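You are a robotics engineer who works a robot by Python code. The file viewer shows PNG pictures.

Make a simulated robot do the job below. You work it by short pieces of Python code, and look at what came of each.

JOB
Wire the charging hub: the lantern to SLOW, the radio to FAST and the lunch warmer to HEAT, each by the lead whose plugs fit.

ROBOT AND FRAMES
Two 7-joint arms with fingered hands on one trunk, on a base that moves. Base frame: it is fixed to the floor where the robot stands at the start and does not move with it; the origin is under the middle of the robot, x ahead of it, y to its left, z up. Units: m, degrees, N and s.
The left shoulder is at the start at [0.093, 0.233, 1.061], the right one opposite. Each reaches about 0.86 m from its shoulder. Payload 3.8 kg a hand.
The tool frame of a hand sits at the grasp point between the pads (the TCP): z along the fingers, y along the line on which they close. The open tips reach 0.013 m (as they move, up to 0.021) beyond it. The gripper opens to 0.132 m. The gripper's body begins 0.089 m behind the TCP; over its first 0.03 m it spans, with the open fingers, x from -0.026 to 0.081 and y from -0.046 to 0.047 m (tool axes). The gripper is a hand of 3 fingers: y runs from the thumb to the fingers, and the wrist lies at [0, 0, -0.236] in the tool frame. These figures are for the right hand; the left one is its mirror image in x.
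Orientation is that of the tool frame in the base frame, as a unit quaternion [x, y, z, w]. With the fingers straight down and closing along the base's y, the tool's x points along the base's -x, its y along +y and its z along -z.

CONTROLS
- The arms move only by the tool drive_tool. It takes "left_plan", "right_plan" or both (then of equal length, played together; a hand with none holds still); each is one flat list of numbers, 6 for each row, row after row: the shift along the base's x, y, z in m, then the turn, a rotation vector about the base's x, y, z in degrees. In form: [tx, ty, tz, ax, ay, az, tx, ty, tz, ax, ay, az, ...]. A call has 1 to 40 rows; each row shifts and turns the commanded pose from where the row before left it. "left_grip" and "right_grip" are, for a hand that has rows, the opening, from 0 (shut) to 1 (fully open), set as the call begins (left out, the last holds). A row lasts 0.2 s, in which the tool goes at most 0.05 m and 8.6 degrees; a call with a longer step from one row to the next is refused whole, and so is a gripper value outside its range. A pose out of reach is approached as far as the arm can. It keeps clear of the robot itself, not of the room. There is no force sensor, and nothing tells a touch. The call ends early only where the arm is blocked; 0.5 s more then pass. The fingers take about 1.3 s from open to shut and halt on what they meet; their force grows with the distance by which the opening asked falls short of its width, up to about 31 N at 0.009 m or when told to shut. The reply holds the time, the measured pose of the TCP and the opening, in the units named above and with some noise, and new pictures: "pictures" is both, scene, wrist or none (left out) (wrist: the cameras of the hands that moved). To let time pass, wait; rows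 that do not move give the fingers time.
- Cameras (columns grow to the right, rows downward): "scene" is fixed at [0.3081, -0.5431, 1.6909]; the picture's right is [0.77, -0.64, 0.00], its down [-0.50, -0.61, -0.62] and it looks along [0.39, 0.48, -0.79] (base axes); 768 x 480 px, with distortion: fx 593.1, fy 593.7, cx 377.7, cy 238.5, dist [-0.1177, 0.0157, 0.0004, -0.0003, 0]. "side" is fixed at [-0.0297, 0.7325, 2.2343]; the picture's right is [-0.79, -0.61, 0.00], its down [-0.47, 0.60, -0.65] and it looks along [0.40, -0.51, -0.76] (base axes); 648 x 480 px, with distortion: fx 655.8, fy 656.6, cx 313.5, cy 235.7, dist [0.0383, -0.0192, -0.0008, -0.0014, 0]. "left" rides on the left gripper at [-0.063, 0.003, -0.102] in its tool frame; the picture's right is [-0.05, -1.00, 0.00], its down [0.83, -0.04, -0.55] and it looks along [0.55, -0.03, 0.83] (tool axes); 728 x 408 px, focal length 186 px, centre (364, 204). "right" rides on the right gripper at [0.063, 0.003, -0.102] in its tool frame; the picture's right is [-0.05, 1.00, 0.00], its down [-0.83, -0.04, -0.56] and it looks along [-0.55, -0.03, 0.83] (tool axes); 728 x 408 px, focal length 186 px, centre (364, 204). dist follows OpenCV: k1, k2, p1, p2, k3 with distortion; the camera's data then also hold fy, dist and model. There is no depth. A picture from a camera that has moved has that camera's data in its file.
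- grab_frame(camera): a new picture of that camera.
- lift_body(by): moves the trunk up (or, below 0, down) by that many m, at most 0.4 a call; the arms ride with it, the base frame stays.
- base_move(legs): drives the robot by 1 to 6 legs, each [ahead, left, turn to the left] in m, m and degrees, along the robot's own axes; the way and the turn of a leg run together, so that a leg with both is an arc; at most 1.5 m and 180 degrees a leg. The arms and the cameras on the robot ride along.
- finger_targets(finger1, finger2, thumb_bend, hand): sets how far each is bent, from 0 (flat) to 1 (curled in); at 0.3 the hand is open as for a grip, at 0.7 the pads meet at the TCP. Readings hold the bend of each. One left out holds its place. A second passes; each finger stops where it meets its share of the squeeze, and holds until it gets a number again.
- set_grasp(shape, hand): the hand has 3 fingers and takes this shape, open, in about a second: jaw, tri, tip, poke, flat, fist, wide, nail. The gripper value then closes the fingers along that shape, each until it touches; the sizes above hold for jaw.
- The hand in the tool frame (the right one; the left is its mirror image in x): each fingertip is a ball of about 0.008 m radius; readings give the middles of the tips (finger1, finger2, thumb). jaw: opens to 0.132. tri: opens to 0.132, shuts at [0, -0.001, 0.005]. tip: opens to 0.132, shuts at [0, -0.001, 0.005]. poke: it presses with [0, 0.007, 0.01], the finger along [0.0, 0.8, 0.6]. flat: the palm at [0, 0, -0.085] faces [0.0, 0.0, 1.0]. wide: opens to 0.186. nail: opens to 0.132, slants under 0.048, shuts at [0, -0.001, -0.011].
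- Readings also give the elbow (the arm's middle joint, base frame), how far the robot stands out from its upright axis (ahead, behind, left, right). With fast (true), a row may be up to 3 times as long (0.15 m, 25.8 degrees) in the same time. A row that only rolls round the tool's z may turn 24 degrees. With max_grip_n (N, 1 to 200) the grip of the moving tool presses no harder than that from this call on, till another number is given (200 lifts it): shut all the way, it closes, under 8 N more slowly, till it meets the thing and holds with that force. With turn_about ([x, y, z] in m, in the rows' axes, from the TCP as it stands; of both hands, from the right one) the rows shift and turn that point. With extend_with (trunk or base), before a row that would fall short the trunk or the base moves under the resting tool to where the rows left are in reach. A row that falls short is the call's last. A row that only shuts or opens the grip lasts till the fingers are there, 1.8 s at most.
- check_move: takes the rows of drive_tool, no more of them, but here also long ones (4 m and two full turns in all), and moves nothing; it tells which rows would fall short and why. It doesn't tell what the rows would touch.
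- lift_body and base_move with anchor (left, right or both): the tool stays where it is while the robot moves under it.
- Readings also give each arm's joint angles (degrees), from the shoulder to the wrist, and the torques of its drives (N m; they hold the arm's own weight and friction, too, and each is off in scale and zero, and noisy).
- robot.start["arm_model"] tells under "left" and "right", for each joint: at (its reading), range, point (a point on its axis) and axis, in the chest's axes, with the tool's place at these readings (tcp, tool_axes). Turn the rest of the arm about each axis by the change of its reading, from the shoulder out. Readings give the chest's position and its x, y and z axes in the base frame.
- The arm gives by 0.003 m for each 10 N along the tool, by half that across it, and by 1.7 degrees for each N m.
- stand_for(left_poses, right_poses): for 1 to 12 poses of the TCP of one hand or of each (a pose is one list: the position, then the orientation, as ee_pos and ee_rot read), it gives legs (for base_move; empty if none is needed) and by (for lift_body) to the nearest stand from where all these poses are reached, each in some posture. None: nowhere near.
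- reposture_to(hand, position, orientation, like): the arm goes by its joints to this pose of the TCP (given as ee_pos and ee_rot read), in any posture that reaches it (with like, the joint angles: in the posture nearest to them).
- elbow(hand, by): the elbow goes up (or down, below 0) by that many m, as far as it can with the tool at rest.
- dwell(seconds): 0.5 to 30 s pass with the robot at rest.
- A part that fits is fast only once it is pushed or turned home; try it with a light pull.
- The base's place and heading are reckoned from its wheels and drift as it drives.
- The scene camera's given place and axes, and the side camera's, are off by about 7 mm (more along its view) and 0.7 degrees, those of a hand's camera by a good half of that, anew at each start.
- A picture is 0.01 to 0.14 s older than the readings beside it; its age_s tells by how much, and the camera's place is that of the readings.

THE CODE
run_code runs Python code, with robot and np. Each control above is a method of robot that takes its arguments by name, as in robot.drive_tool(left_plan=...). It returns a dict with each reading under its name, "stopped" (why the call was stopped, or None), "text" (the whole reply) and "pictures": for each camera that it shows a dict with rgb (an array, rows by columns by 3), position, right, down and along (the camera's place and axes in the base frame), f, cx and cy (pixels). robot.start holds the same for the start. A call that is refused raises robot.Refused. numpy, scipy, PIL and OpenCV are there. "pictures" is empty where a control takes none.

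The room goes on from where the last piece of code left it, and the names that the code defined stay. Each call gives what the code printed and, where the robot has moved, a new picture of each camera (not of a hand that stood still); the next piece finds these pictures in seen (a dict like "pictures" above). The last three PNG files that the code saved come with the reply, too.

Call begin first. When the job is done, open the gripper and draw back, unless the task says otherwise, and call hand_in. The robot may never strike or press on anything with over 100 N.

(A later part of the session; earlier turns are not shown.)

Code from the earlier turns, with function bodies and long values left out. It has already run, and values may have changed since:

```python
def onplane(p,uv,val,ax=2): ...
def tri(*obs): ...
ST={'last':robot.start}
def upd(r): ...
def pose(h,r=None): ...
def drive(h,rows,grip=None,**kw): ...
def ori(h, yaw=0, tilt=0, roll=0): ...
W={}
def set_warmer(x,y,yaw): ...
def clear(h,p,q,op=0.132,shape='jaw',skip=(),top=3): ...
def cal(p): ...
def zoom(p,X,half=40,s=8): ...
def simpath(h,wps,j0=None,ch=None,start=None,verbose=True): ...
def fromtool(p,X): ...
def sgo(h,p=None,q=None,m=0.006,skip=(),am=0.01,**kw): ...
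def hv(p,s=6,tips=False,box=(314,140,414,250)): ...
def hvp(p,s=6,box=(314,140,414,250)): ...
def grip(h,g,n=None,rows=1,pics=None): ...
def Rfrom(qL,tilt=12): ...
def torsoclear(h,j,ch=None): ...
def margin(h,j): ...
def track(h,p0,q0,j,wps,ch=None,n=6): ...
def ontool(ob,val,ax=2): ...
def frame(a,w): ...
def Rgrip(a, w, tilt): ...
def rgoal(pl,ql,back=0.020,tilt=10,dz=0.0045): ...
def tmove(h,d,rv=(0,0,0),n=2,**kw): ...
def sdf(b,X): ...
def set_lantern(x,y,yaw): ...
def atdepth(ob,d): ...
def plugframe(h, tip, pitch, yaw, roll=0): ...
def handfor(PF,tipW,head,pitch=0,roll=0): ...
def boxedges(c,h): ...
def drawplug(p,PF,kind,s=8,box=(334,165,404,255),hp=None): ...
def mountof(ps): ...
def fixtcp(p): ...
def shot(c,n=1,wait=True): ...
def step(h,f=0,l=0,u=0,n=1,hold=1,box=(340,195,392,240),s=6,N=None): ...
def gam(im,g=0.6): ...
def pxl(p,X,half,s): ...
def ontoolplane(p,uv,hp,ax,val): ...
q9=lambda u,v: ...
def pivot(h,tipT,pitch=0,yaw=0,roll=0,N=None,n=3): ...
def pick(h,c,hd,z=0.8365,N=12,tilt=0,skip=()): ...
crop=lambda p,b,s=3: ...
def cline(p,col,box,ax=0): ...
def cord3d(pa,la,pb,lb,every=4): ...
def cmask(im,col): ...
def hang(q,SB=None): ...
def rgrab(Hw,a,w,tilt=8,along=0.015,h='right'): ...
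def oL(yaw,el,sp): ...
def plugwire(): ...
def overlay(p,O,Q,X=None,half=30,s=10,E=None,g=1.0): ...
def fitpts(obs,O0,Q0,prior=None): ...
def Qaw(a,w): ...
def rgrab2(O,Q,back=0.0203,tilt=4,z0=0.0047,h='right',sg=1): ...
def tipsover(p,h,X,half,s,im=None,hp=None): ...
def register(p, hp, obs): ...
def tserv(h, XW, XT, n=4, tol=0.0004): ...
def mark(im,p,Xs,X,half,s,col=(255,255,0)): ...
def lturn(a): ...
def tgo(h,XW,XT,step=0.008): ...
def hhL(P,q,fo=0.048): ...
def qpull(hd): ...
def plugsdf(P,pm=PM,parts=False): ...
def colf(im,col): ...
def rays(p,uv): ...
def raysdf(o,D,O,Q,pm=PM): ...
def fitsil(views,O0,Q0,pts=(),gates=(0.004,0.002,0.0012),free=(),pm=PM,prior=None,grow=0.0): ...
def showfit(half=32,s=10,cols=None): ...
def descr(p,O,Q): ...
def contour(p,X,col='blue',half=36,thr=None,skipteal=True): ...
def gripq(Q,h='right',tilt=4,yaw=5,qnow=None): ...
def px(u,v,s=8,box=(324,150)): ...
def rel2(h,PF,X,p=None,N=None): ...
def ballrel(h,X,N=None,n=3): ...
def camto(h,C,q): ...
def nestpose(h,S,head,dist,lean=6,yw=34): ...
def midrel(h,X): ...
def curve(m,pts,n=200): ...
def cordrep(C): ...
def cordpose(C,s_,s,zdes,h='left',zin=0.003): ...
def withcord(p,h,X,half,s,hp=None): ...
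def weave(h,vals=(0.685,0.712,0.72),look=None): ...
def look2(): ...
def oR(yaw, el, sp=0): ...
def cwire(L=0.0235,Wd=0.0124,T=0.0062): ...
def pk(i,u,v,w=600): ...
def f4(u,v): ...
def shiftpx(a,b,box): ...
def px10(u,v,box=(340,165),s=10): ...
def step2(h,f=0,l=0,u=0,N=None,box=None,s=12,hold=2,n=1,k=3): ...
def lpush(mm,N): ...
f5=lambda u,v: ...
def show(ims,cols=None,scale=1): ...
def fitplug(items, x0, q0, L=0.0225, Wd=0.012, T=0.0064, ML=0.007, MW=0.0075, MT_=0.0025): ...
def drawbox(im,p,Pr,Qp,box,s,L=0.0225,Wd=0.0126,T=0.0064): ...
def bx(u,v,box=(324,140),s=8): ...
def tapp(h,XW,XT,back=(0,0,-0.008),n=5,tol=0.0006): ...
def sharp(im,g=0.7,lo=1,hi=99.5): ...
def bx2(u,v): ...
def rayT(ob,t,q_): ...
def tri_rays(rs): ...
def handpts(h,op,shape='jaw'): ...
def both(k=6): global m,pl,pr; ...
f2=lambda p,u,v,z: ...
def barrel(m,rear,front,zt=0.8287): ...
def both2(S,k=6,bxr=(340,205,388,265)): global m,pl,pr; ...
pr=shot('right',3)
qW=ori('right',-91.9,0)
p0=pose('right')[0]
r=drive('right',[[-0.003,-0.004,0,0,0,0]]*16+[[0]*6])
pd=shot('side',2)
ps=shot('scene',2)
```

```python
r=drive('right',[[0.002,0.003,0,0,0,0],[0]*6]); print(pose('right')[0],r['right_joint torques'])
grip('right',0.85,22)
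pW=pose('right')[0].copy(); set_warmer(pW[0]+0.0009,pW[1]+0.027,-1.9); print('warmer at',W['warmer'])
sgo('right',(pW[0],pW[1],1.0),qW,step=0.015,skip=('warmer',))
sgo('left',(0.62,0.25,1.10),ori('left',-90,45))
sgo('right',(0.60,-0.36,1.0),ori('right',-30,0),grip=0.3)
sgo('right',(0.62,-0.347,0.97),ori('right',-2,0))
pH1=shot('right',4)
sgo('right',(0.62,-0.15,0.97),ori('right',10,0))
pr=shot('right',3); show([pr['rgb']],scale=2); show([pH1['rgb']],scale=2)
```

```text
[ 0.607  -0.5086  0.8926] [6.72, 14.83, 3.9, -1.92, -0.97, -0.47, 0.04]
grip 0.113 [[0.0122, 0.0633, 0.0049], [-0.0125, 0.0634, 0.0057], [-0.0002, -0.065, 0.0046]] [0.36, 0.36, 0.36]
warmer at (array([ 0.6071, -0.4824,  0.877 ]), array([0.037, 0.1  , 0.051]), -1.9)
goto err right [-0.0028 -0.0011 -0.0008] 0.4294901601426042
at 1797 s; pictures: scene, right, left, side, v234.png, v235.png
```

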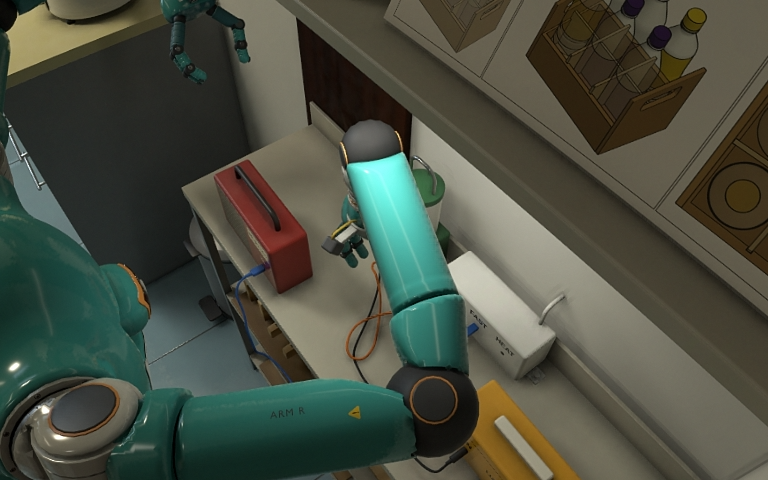

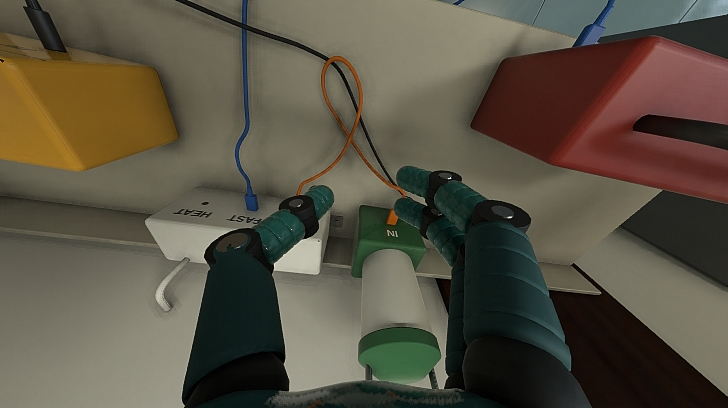

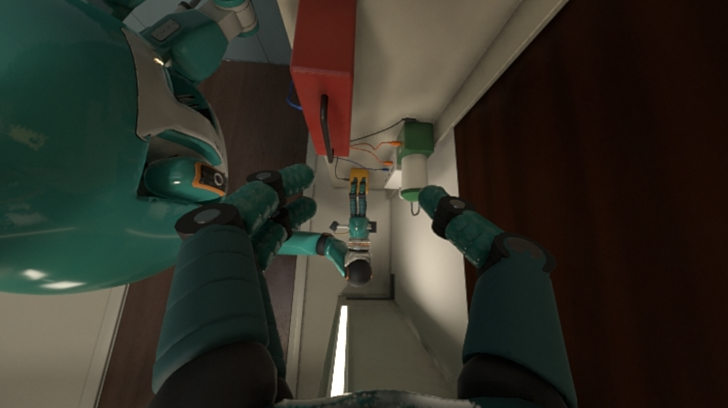

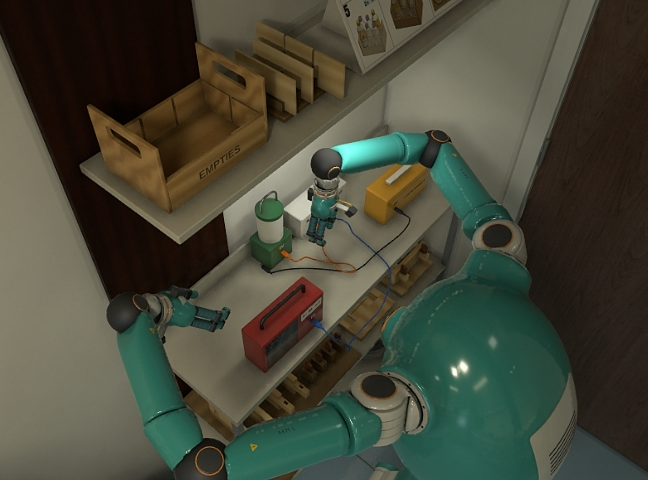

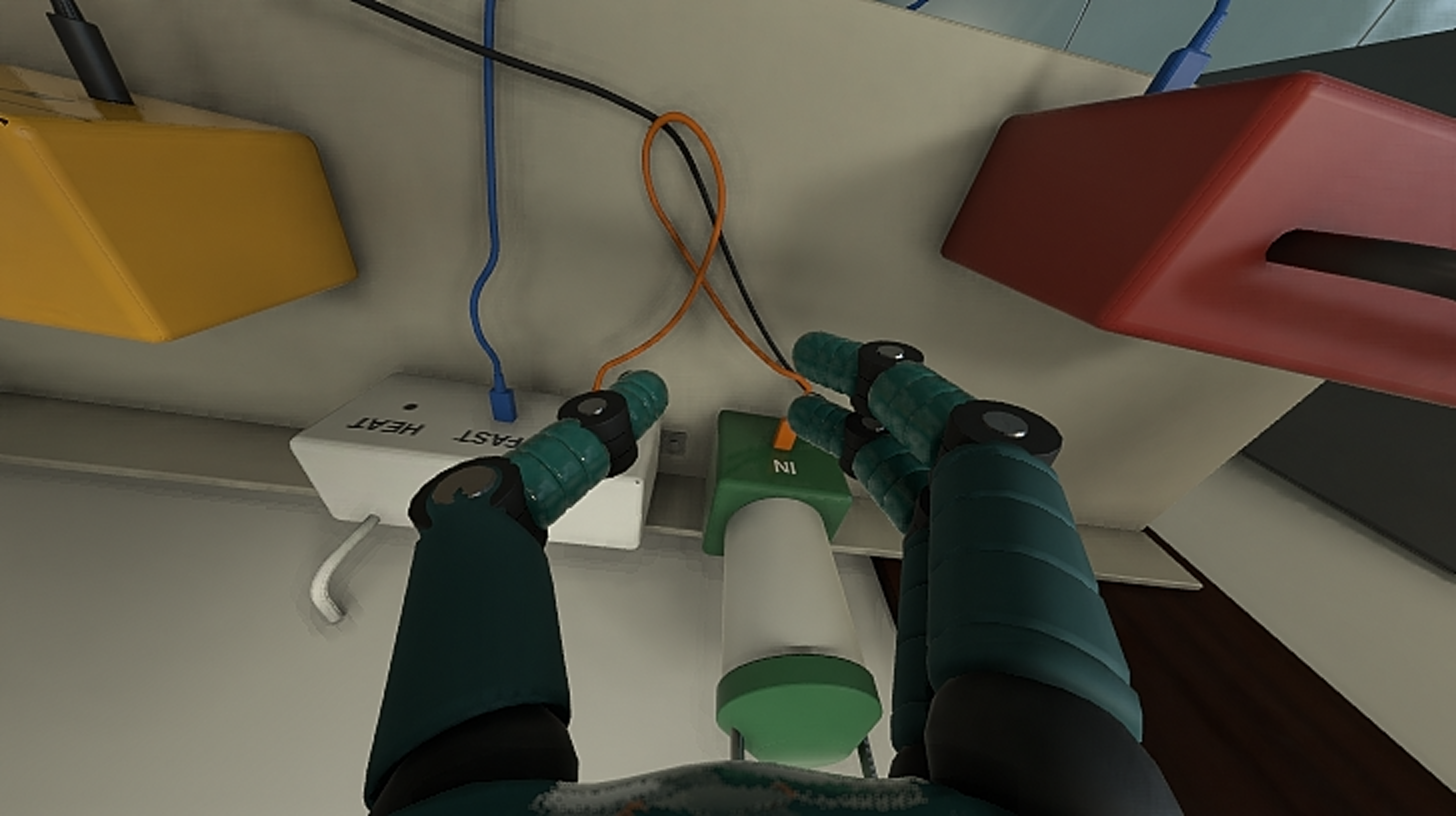

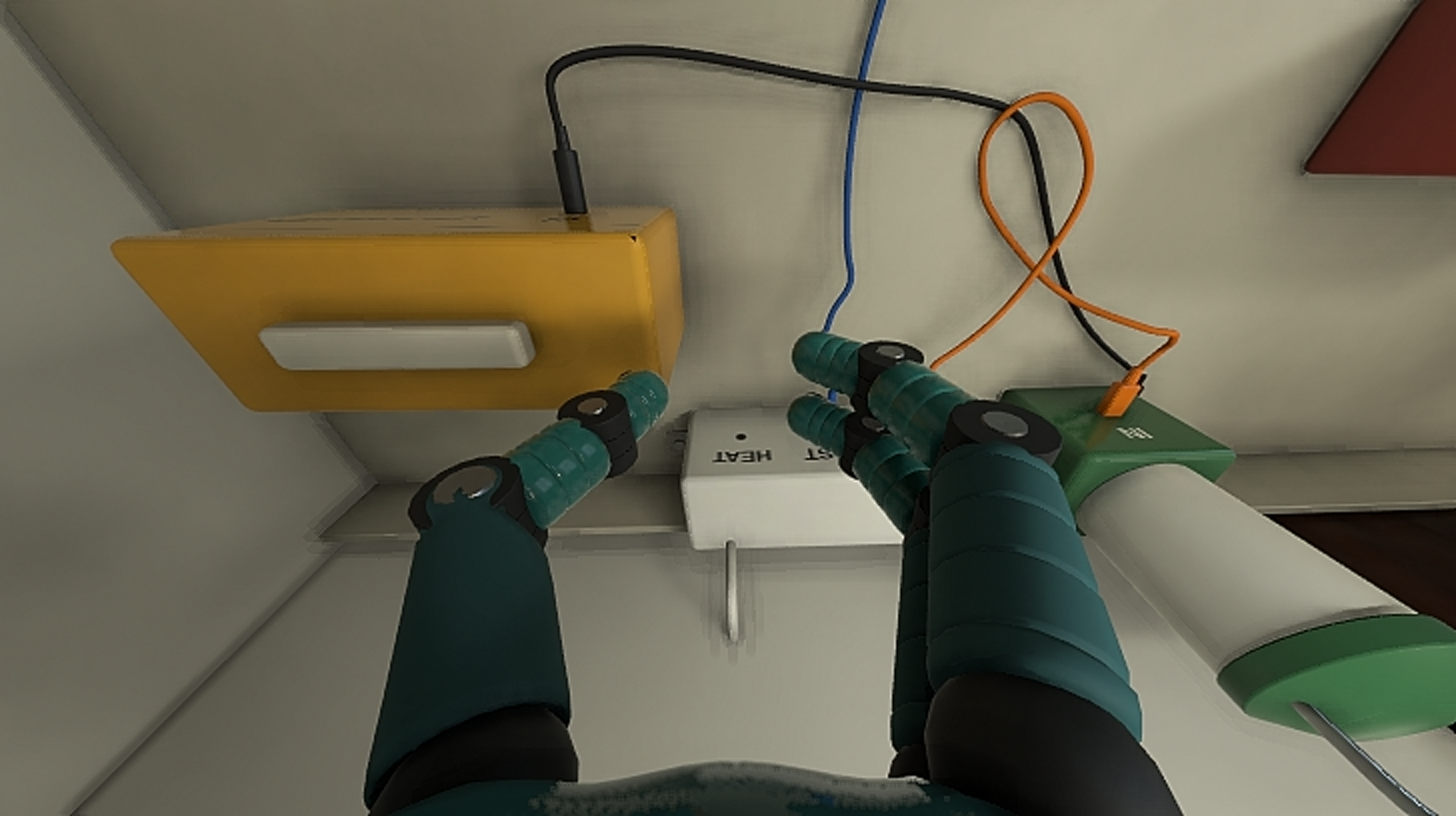

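```python
pH2=pr
i1,m1=zoom(pH1,(370,218),12,20); i2,m2=zoom(pH2,(205,203),12,20)
sgo('right',(0.635,-0.12,0.97),ori('right',-60,0),grip=0.6)
sgo('right',(0.645,-0.115,0.95),ori('right',-80,0))
pr=shot('right',3); show([sharp(i1),sharp(i2)]); show([pr['rgb']],scale=2)
```

```text
at 1801 s; pictures: scene, right, side, v236.png, v237.png
```

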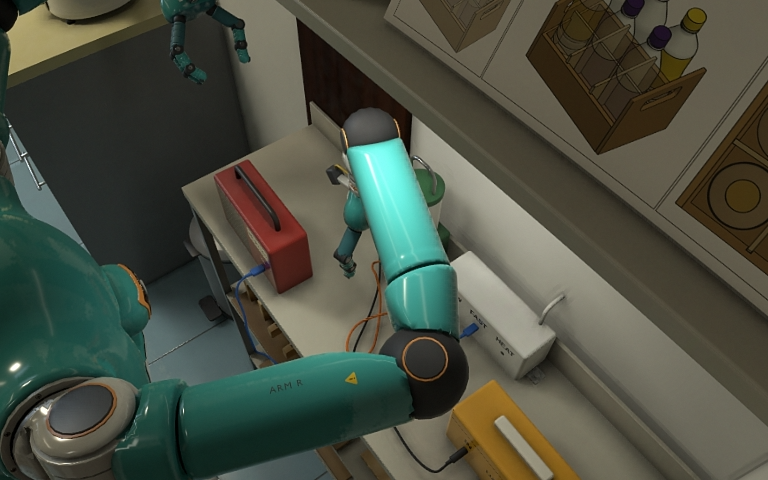

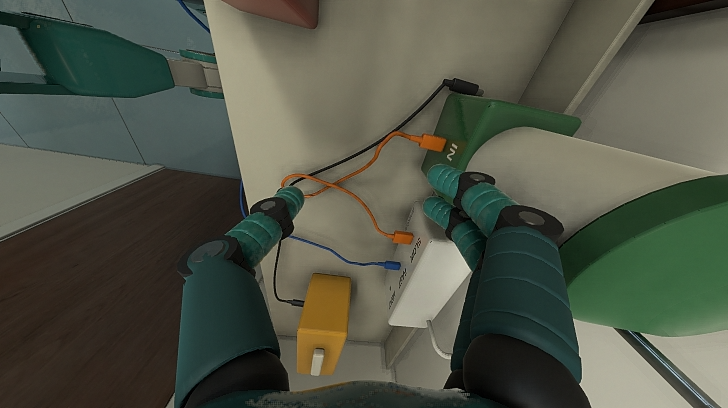

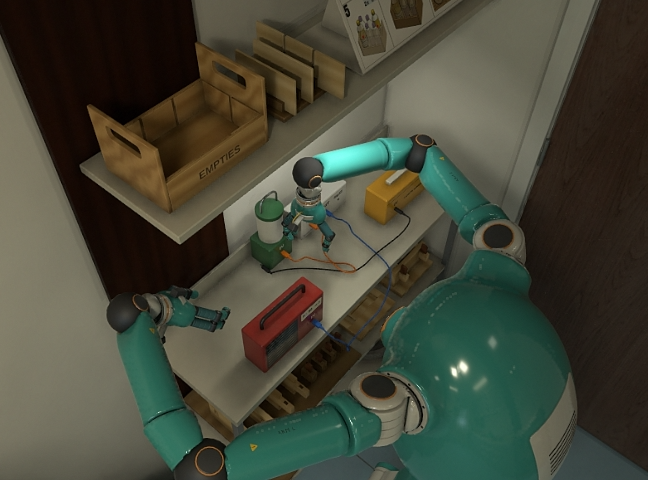

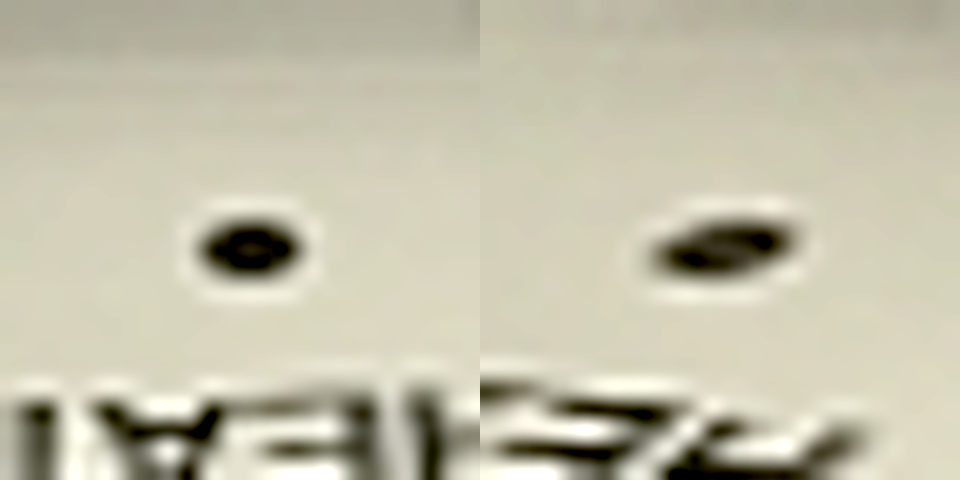

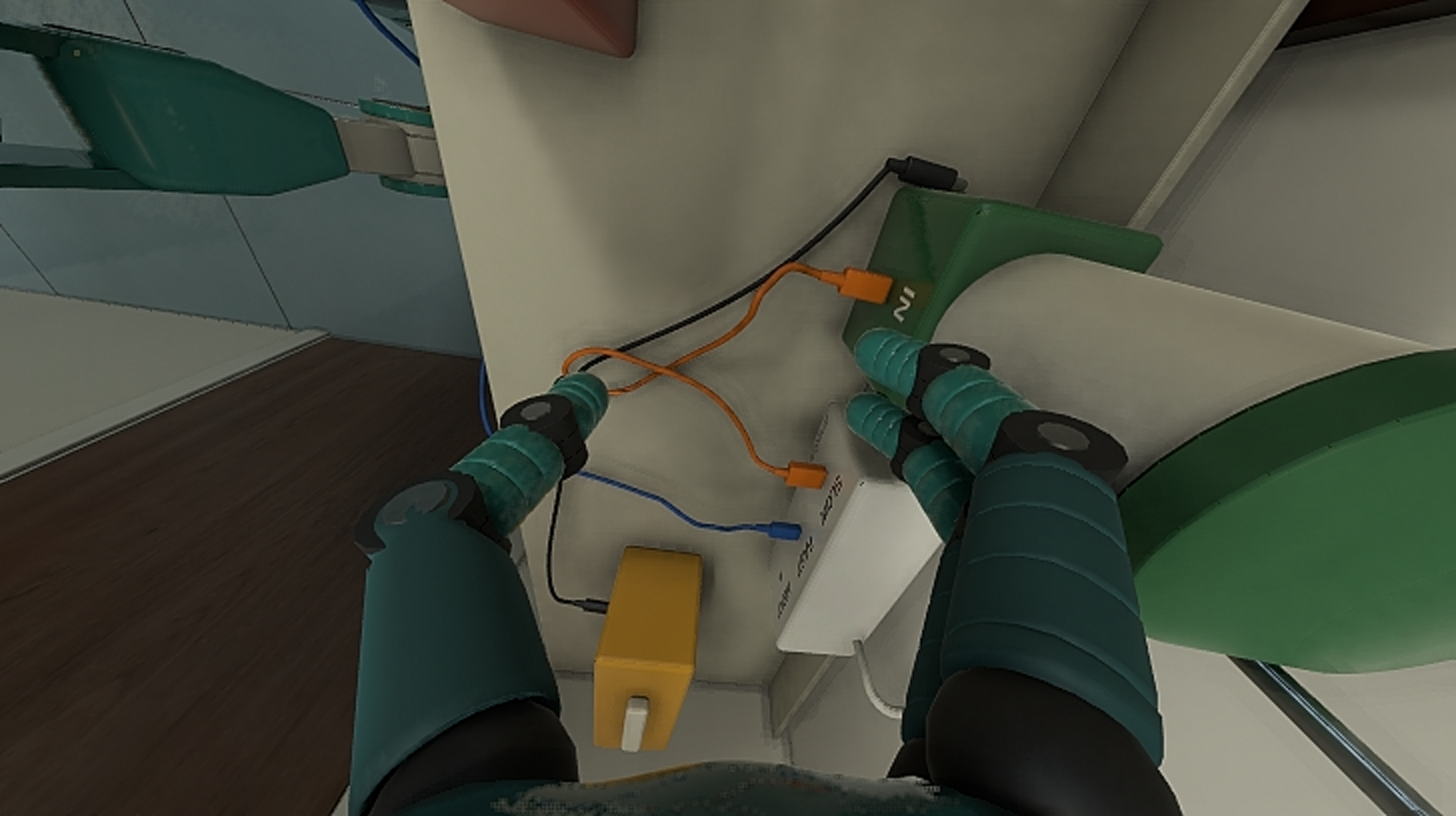

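```python
HEAT,e=tri(m1(251,250),m2(722-480,248)); print('HEAT',HEAT,e)
pc=cal(pr)
for nm,uv,z in [('pin',(965,184),.824),('front',(953,179),.824),('rear',(905,168),.824),('relief',(890,163),.824),('c1',(840,220),.821),('c2',(790,262),.821),('c3',(700,315),.821),('c4',(620,350),.821),('lcorner',(900,188),.8185),('radio',(630,57),.8185)]:
    print(nm,onplane(pc,(uv[0]/2,uv[1]/2),z).round(4))
ps=shot('scene',2)
for nm,a,b in [('oplug',(822,275),(1150,358)),('obend',(795,266),(1177,335)),('loop',(568,365),(1045,96)),('cross',(665,370),(1040,270))]:
    print(nm,tri((pc,(a[0]/2,a[1]/2)),(cal(pH1),(b[0]/2,b[1]/2))))
```

```text
HEAT [ 0.7173 -0.3465  0.8633] [[-0.0, -0.2], [-0.0, 0.2]]
pin [ 0.7592 -0.0485  0.824 ]
front [ 0.752  -0.0472  0.824 ]
rear [ 0.7258 -0.0457  0.824 ]
relief [ 0.7174 -0.0447  0.824 ]
c1 [ 0.7009 -0.0731  0.821 ]
c2 [ 0.6785 -0.0981  0.821 ]
c3 [ 0.6292 -0.1365  0.821 ]
c4 [ 0.5783 -0.1672  0.821 ]
lcorner [ 0.7288 -0.0545  0.8185]
radio [ 0.5874 -0.0206  0.8185]
oplug (array([ 0.683 , -0.0923,  0.8643]), [[-3.7, -1.7], [-1.4, 3.1]])
obend (array([ 0.6678, -0.0889,  0.8677]), [[-4.7, -2.1], [-2.2, 4.1]])
loop (array([ 0.5441, -0.1797,  0.8265]), [[-0.7, -0.2], [-0.7, 1.1]])
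cross (array([ 0.6179, -0.1654,  0.8484]), [[4.9, 2.1], [3.6, -5.8]])
at 1801 s; pictures: scene, side
```

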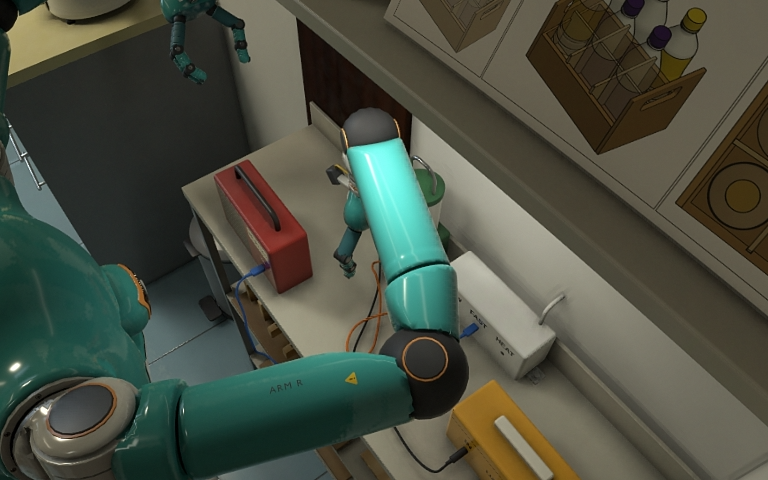

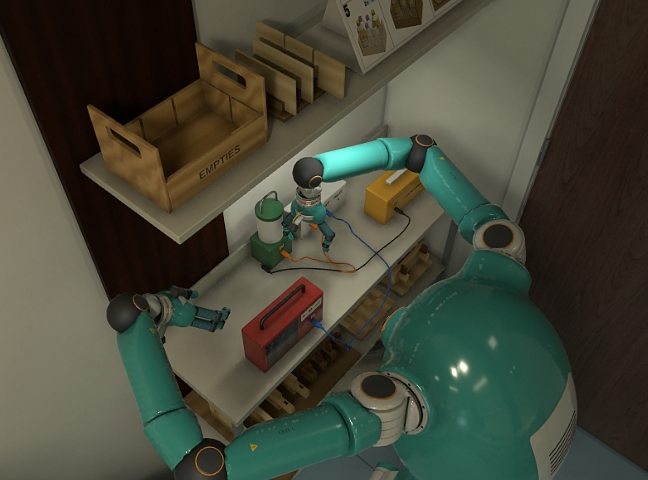

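```python
c1=cal(pH1)
for nm,uv,z in [('b',(860,86),.826),('b',(900,90),.823),('b',(950,94),.821),('b',(1000,103),.821),('b',(1030,130),.821),('b',(1045,200),.821),('o',(1045,95),.823),('o',(982,170),.823),('o',(1090,160),.83),('bl',(855,130),.821),('bl',(878,10),.821)]:
    print(nm,onplane(c1,(uv[0]/2,uv[1]/2),z).round(4))
c2=cal(pH2)
print('edge',[onplane(c2,(u/2,v/2),0.8185).round(3) for u,v in [(880,2),(1000,36),(1140,75)]])
q0=ori('right',0,0)
simpath('right',[(np.array((0.57,-0.24,0.92)),q0),(np.array((0.565,-0.243,0.832)),q0),(np.array((0.508,-0.235,0.832)),q0),(np.array((0.508,-0.09,0.832)),q0)])
```

```text
b [ 0.5313 -0.2727  0.826 ]
b [ 0.5343 -0.2514  0.823 ]
b [ 0.538  -0.2248  0.821 ]
b [ 0.5439 -0.1979  0.821 ]
b [ 0.5569 -0.1782  0.821 ]
b [ 0.5917 -0.1575  0.821 ]
o [ 0.5427 -0.1771  0.823 ]
o [ 0.5731 -0.1998  0.823 ]
o [ 0.573  -0.1473  0.83  ]
bl [ 0.5488 -0.272   0.821 ]
bl [ 0.504  -0.2659  0.821 ]
edge [array([ 0.488, -0.096,  0.818]), array([ 0.491, -0.035,  0.818]), array([0.495, 0.043, 0.818])]
right [ 0.57 -0.24  0.92] j [ 87.  78. -56. 121.  94. -93. -26.] err 0.000 arm (0.1, 'rwall') hand [(0.0885, 'table')] elb [ 0.41 -0.49  1.14]
right [ 0.565 -0.243  0.832] j [ 78.  75. -61. 121.  83. -84. -26.] err 0.000 arm (0.097, 'rwall') hand [(0.0005, 'table')] elb [ 0.41 -0.5   1.1 ]
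right [ 0.508 -0.235  0.832] j [ 76.  79. -61. 133.  82. -83. -17.] err 0.000 arm (0.085, 'rwall') hand [(0.0005, 'table')] elb [ 0.39 -0.51  1.11]
right [ 0.508 -0.09   0.832] j [ 86.  50. -66. 126.  78. -93.   2.] err 0.000 arm (0.09, 'warmer') hand [(0.0005, 'table')] elb [ 0.49 -0.39  1.06]
at 1801 s; pictures: none, as the robot has not moved
```

```python
sgo('right',(0.60,-0.19,0.95),ori('right',-30,0),grip=0.02,max_grip_n=5)
sgo('right',(0.57,-0.237,0.90),q0)
sgo('right',(0.57,-0.237,0.8335),q0,step=0.008,m=-0.001)
print(pose('right')[0],ST['last']['right_joint torques'])
pr=shot('right',2); show([pr['rgb']],scale=2)
```

```text
goto err right [0.0031 0.0007 0.0003] 0.42876035241801636
[ 0.5731 -0.2363  0.8338] [9.47, 7.91, 4.36, 0.79, -0.19, -0.05, 0.07]
at 1808 s; pictures: scene, right, side, v238.png
```

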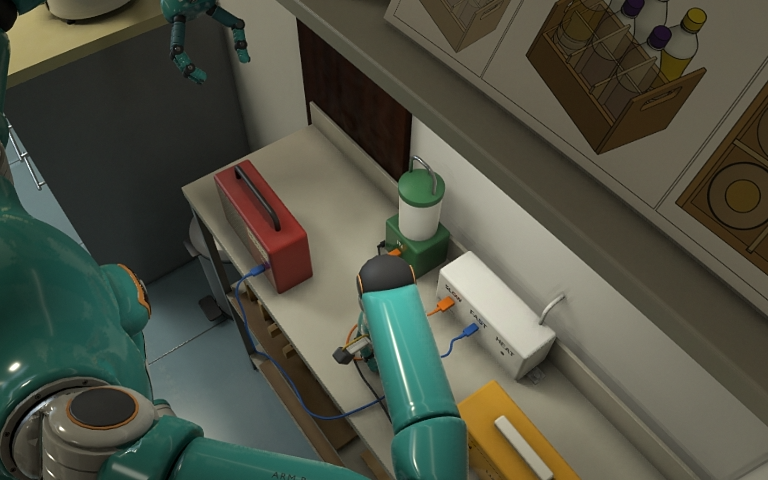

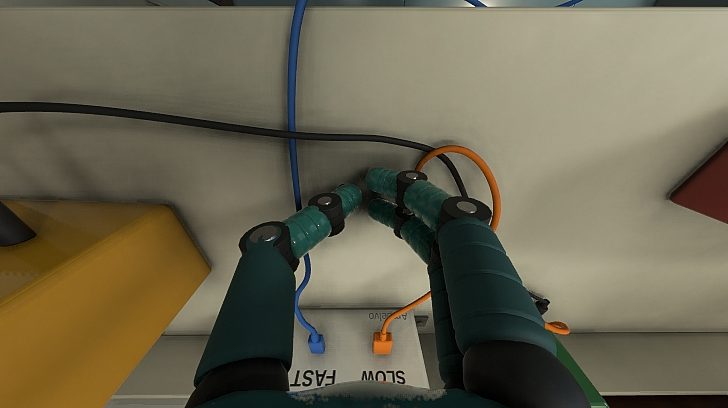

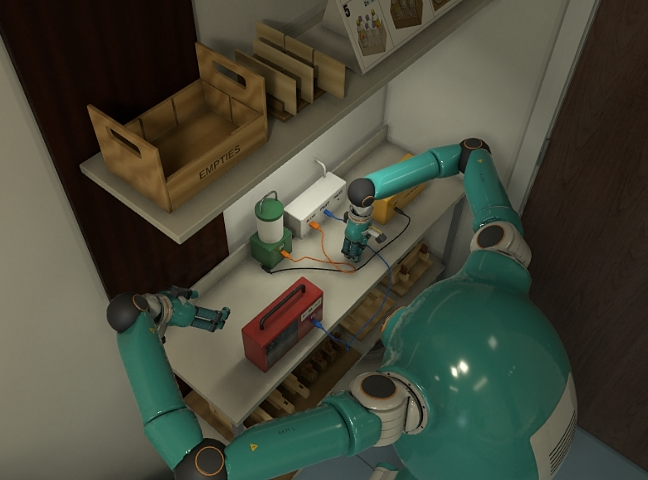

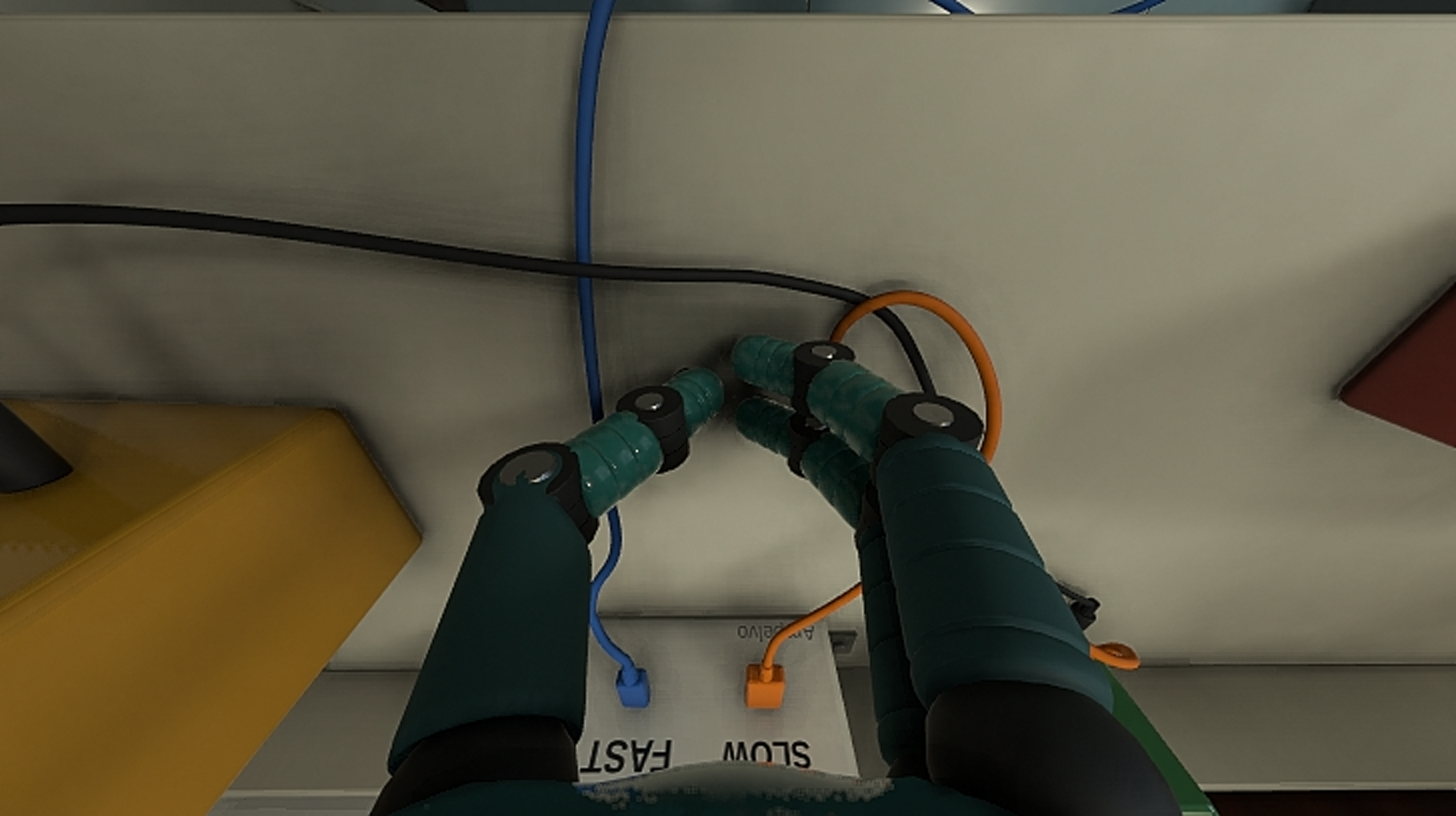

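```python
drive('right',[[0,0,-0.002,0,0,0],[0]*6])
r=drive('right',[[-0.006,0.0005,0,0,0,0]]*10+[[0]*6]); print(pose('right')[0],r['right_joint torques'])
pr=shot('right',2); show([pr['rgb']],scale=2)
```

```text
[ 0.5136 -0.2319  0.8347] [5.16, 6.99, 1.93, 1.66, 0.84, -0.13, 0.13]
at 1812 s; pictures: scene, right, side, v239.png
```

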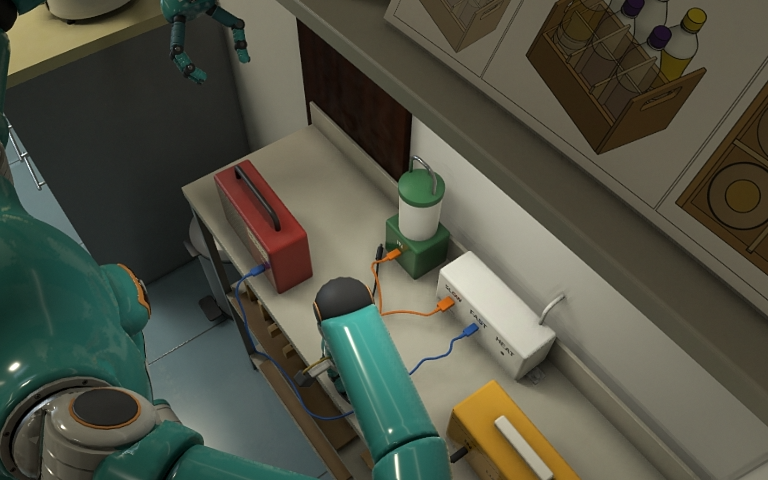

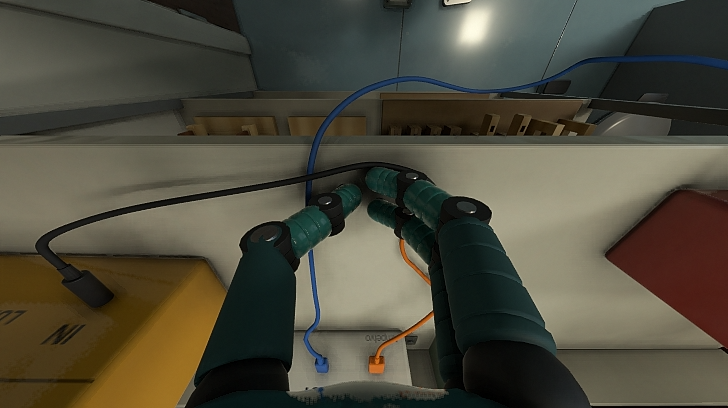

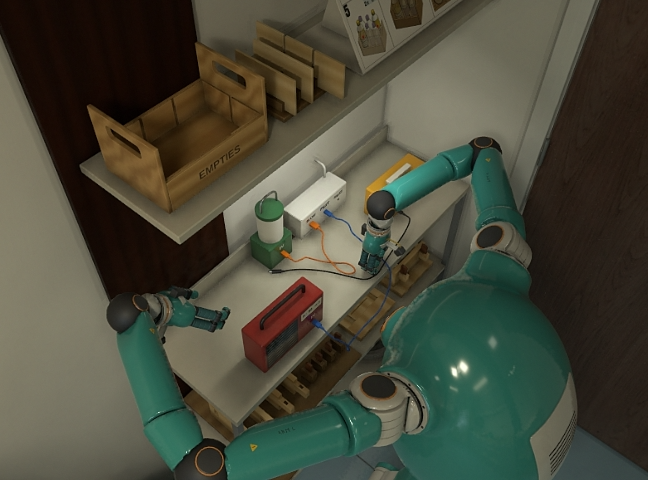

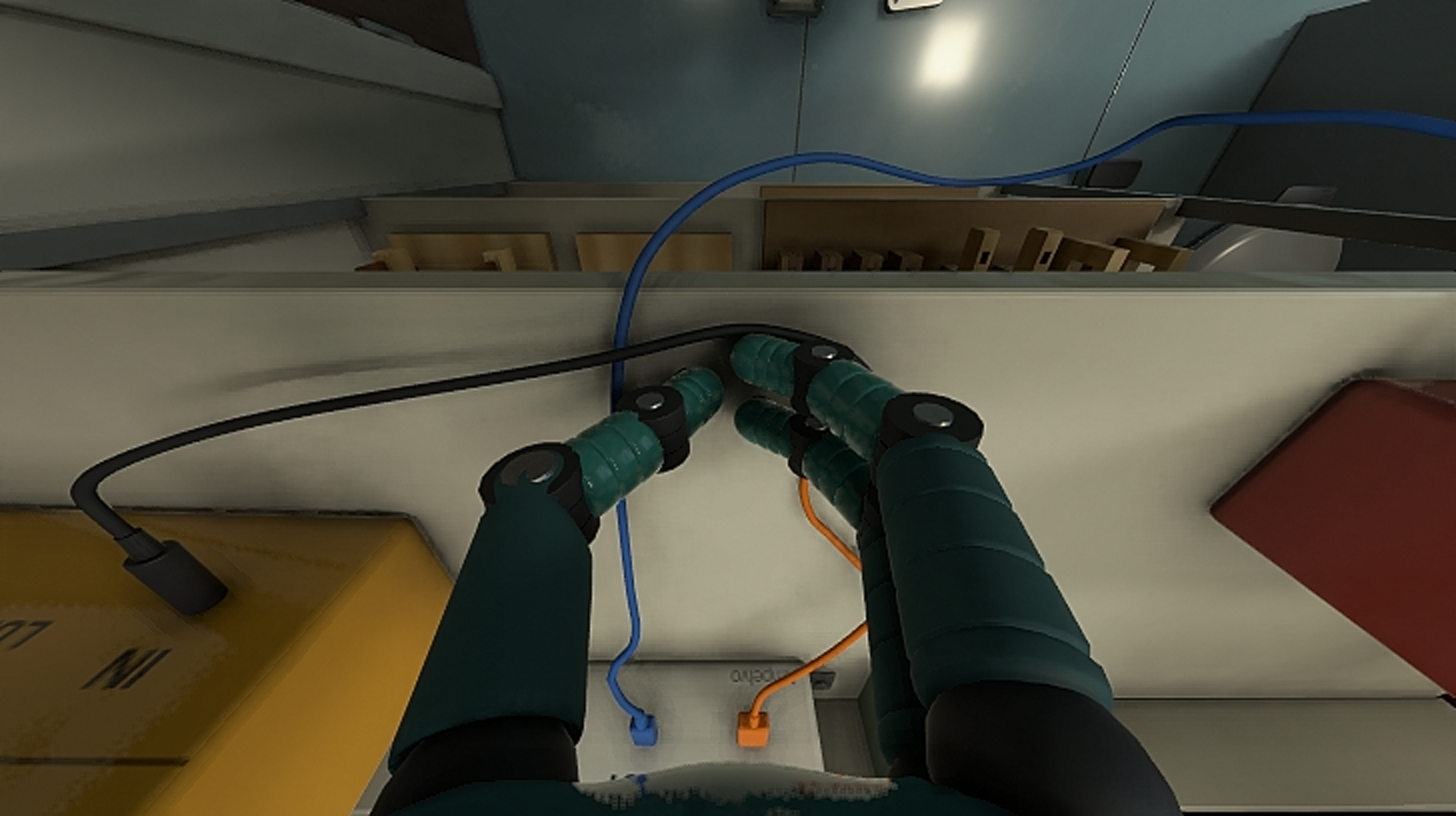

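```python
r=drive('right',[[0,0,0.0025,0,0,0],[0]*6]); print(pose('right')[0],r['right_joint torques'])
r=drive('right',[[0,0.006,0,0,0,0]]*10+[[0]*6]); print(pose('right')[0],r['right_joint torques'])
pr=shot('right',2); pd=shot('side',2); show([pr['rgb'],zoom(pd,(0.62,-0.15,0.83),70,6)[0]],scale=1.25)
```

```text
[ 0.5117 -0.23    0.8352] [6.7, 8.75, 3.35, 0.96, 0.17, -0.08, 0.12]
[ 0.511  -0.1716  0.8345] [8.82, 6.48, 4.39, 1.41, -0.04, 0.13, 0.07]
at 1817 s; pictures: scene, right, side, v240.png
```

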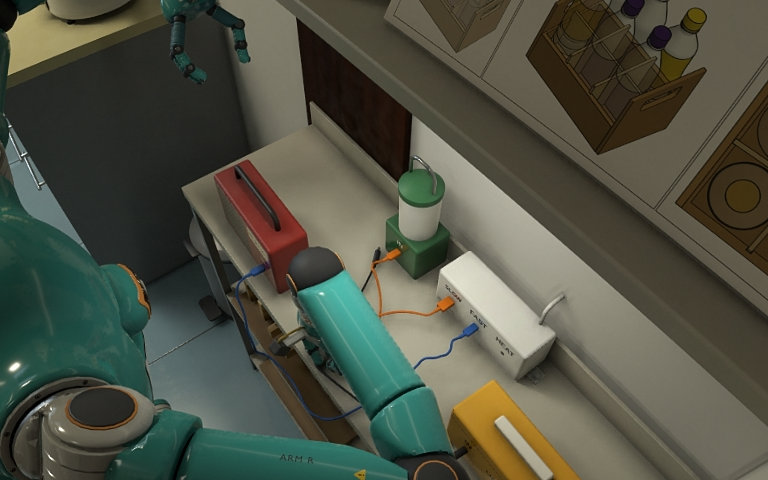

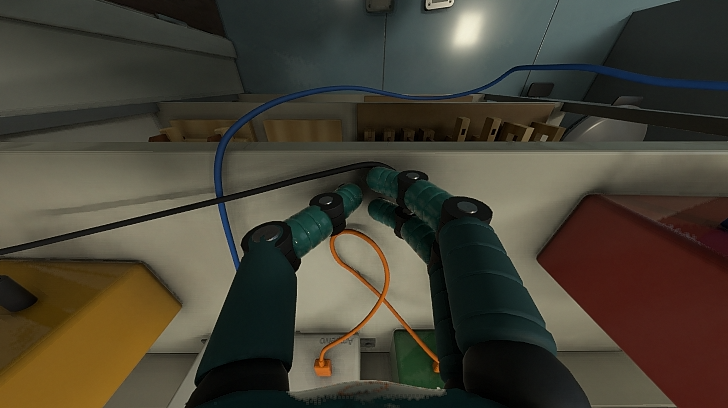

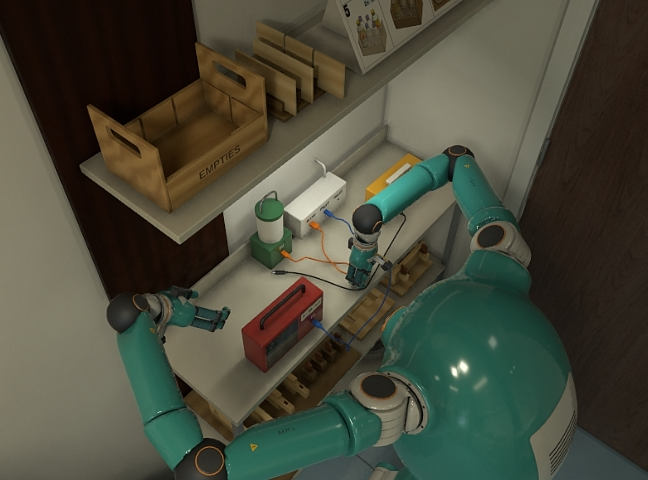

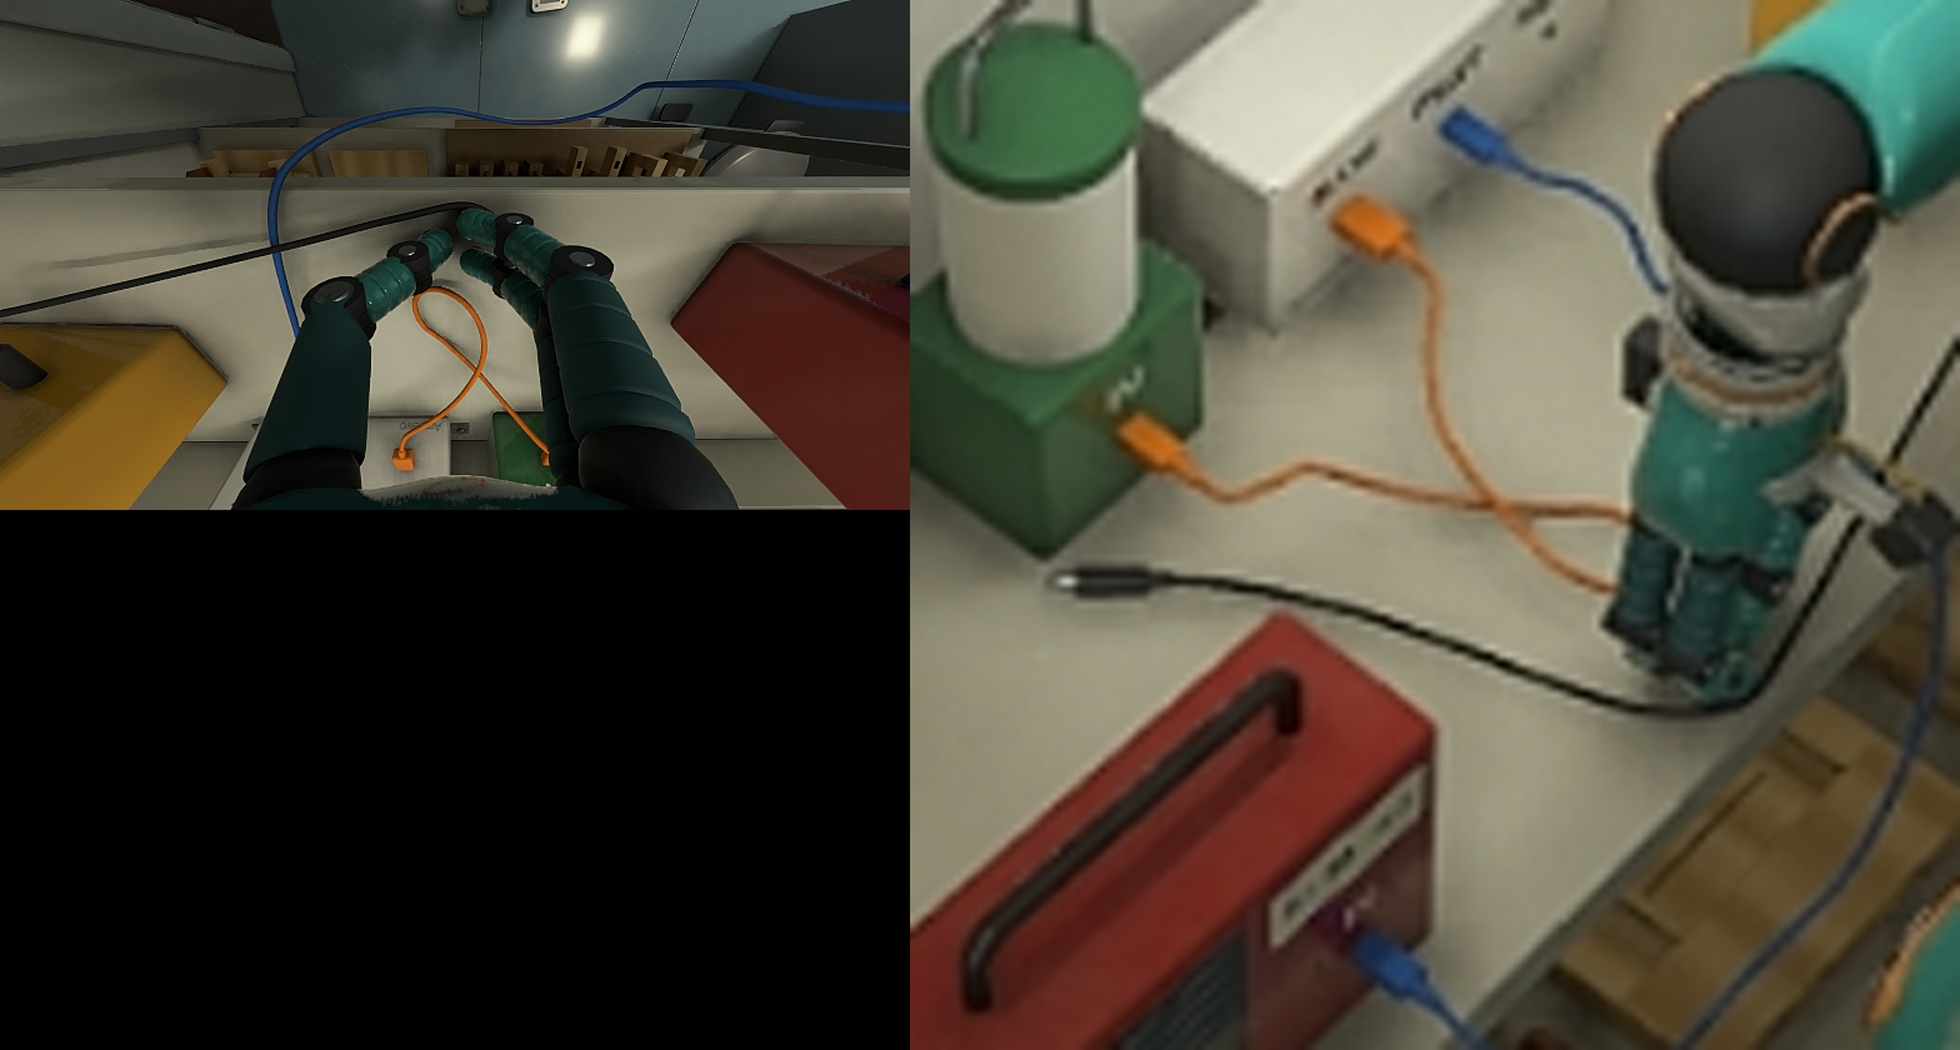

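```python
print(clear('right',(0.508,-0.085,0.8345),q0,0.003,'jaw'))
r=drive('right',[[-0.0002,0.006,0,0,0,0]]*14+[[0]*6]); print(pose('right')[0],r['right_joint torques'])
pr=shot('right',2); pd=shot('side',2); ps=shot('scene',2); show([zoom(ps,(0.62,-0.1,0.83),70,6)[0],zoom(pd,(0.62,-0.15,0.83),70,6)[0]])
```

```text
[(0.003, 'table'), (0.0133, 'radio'), (0.058, 'rhandle')]
[ 0.5075 -0.0884  0.8335] [10.76, 4.27, 4.34, 1.66, -0.12, 0.24, 0.21]
at 1824 s; pictures: scene, right, side, v241.png
```

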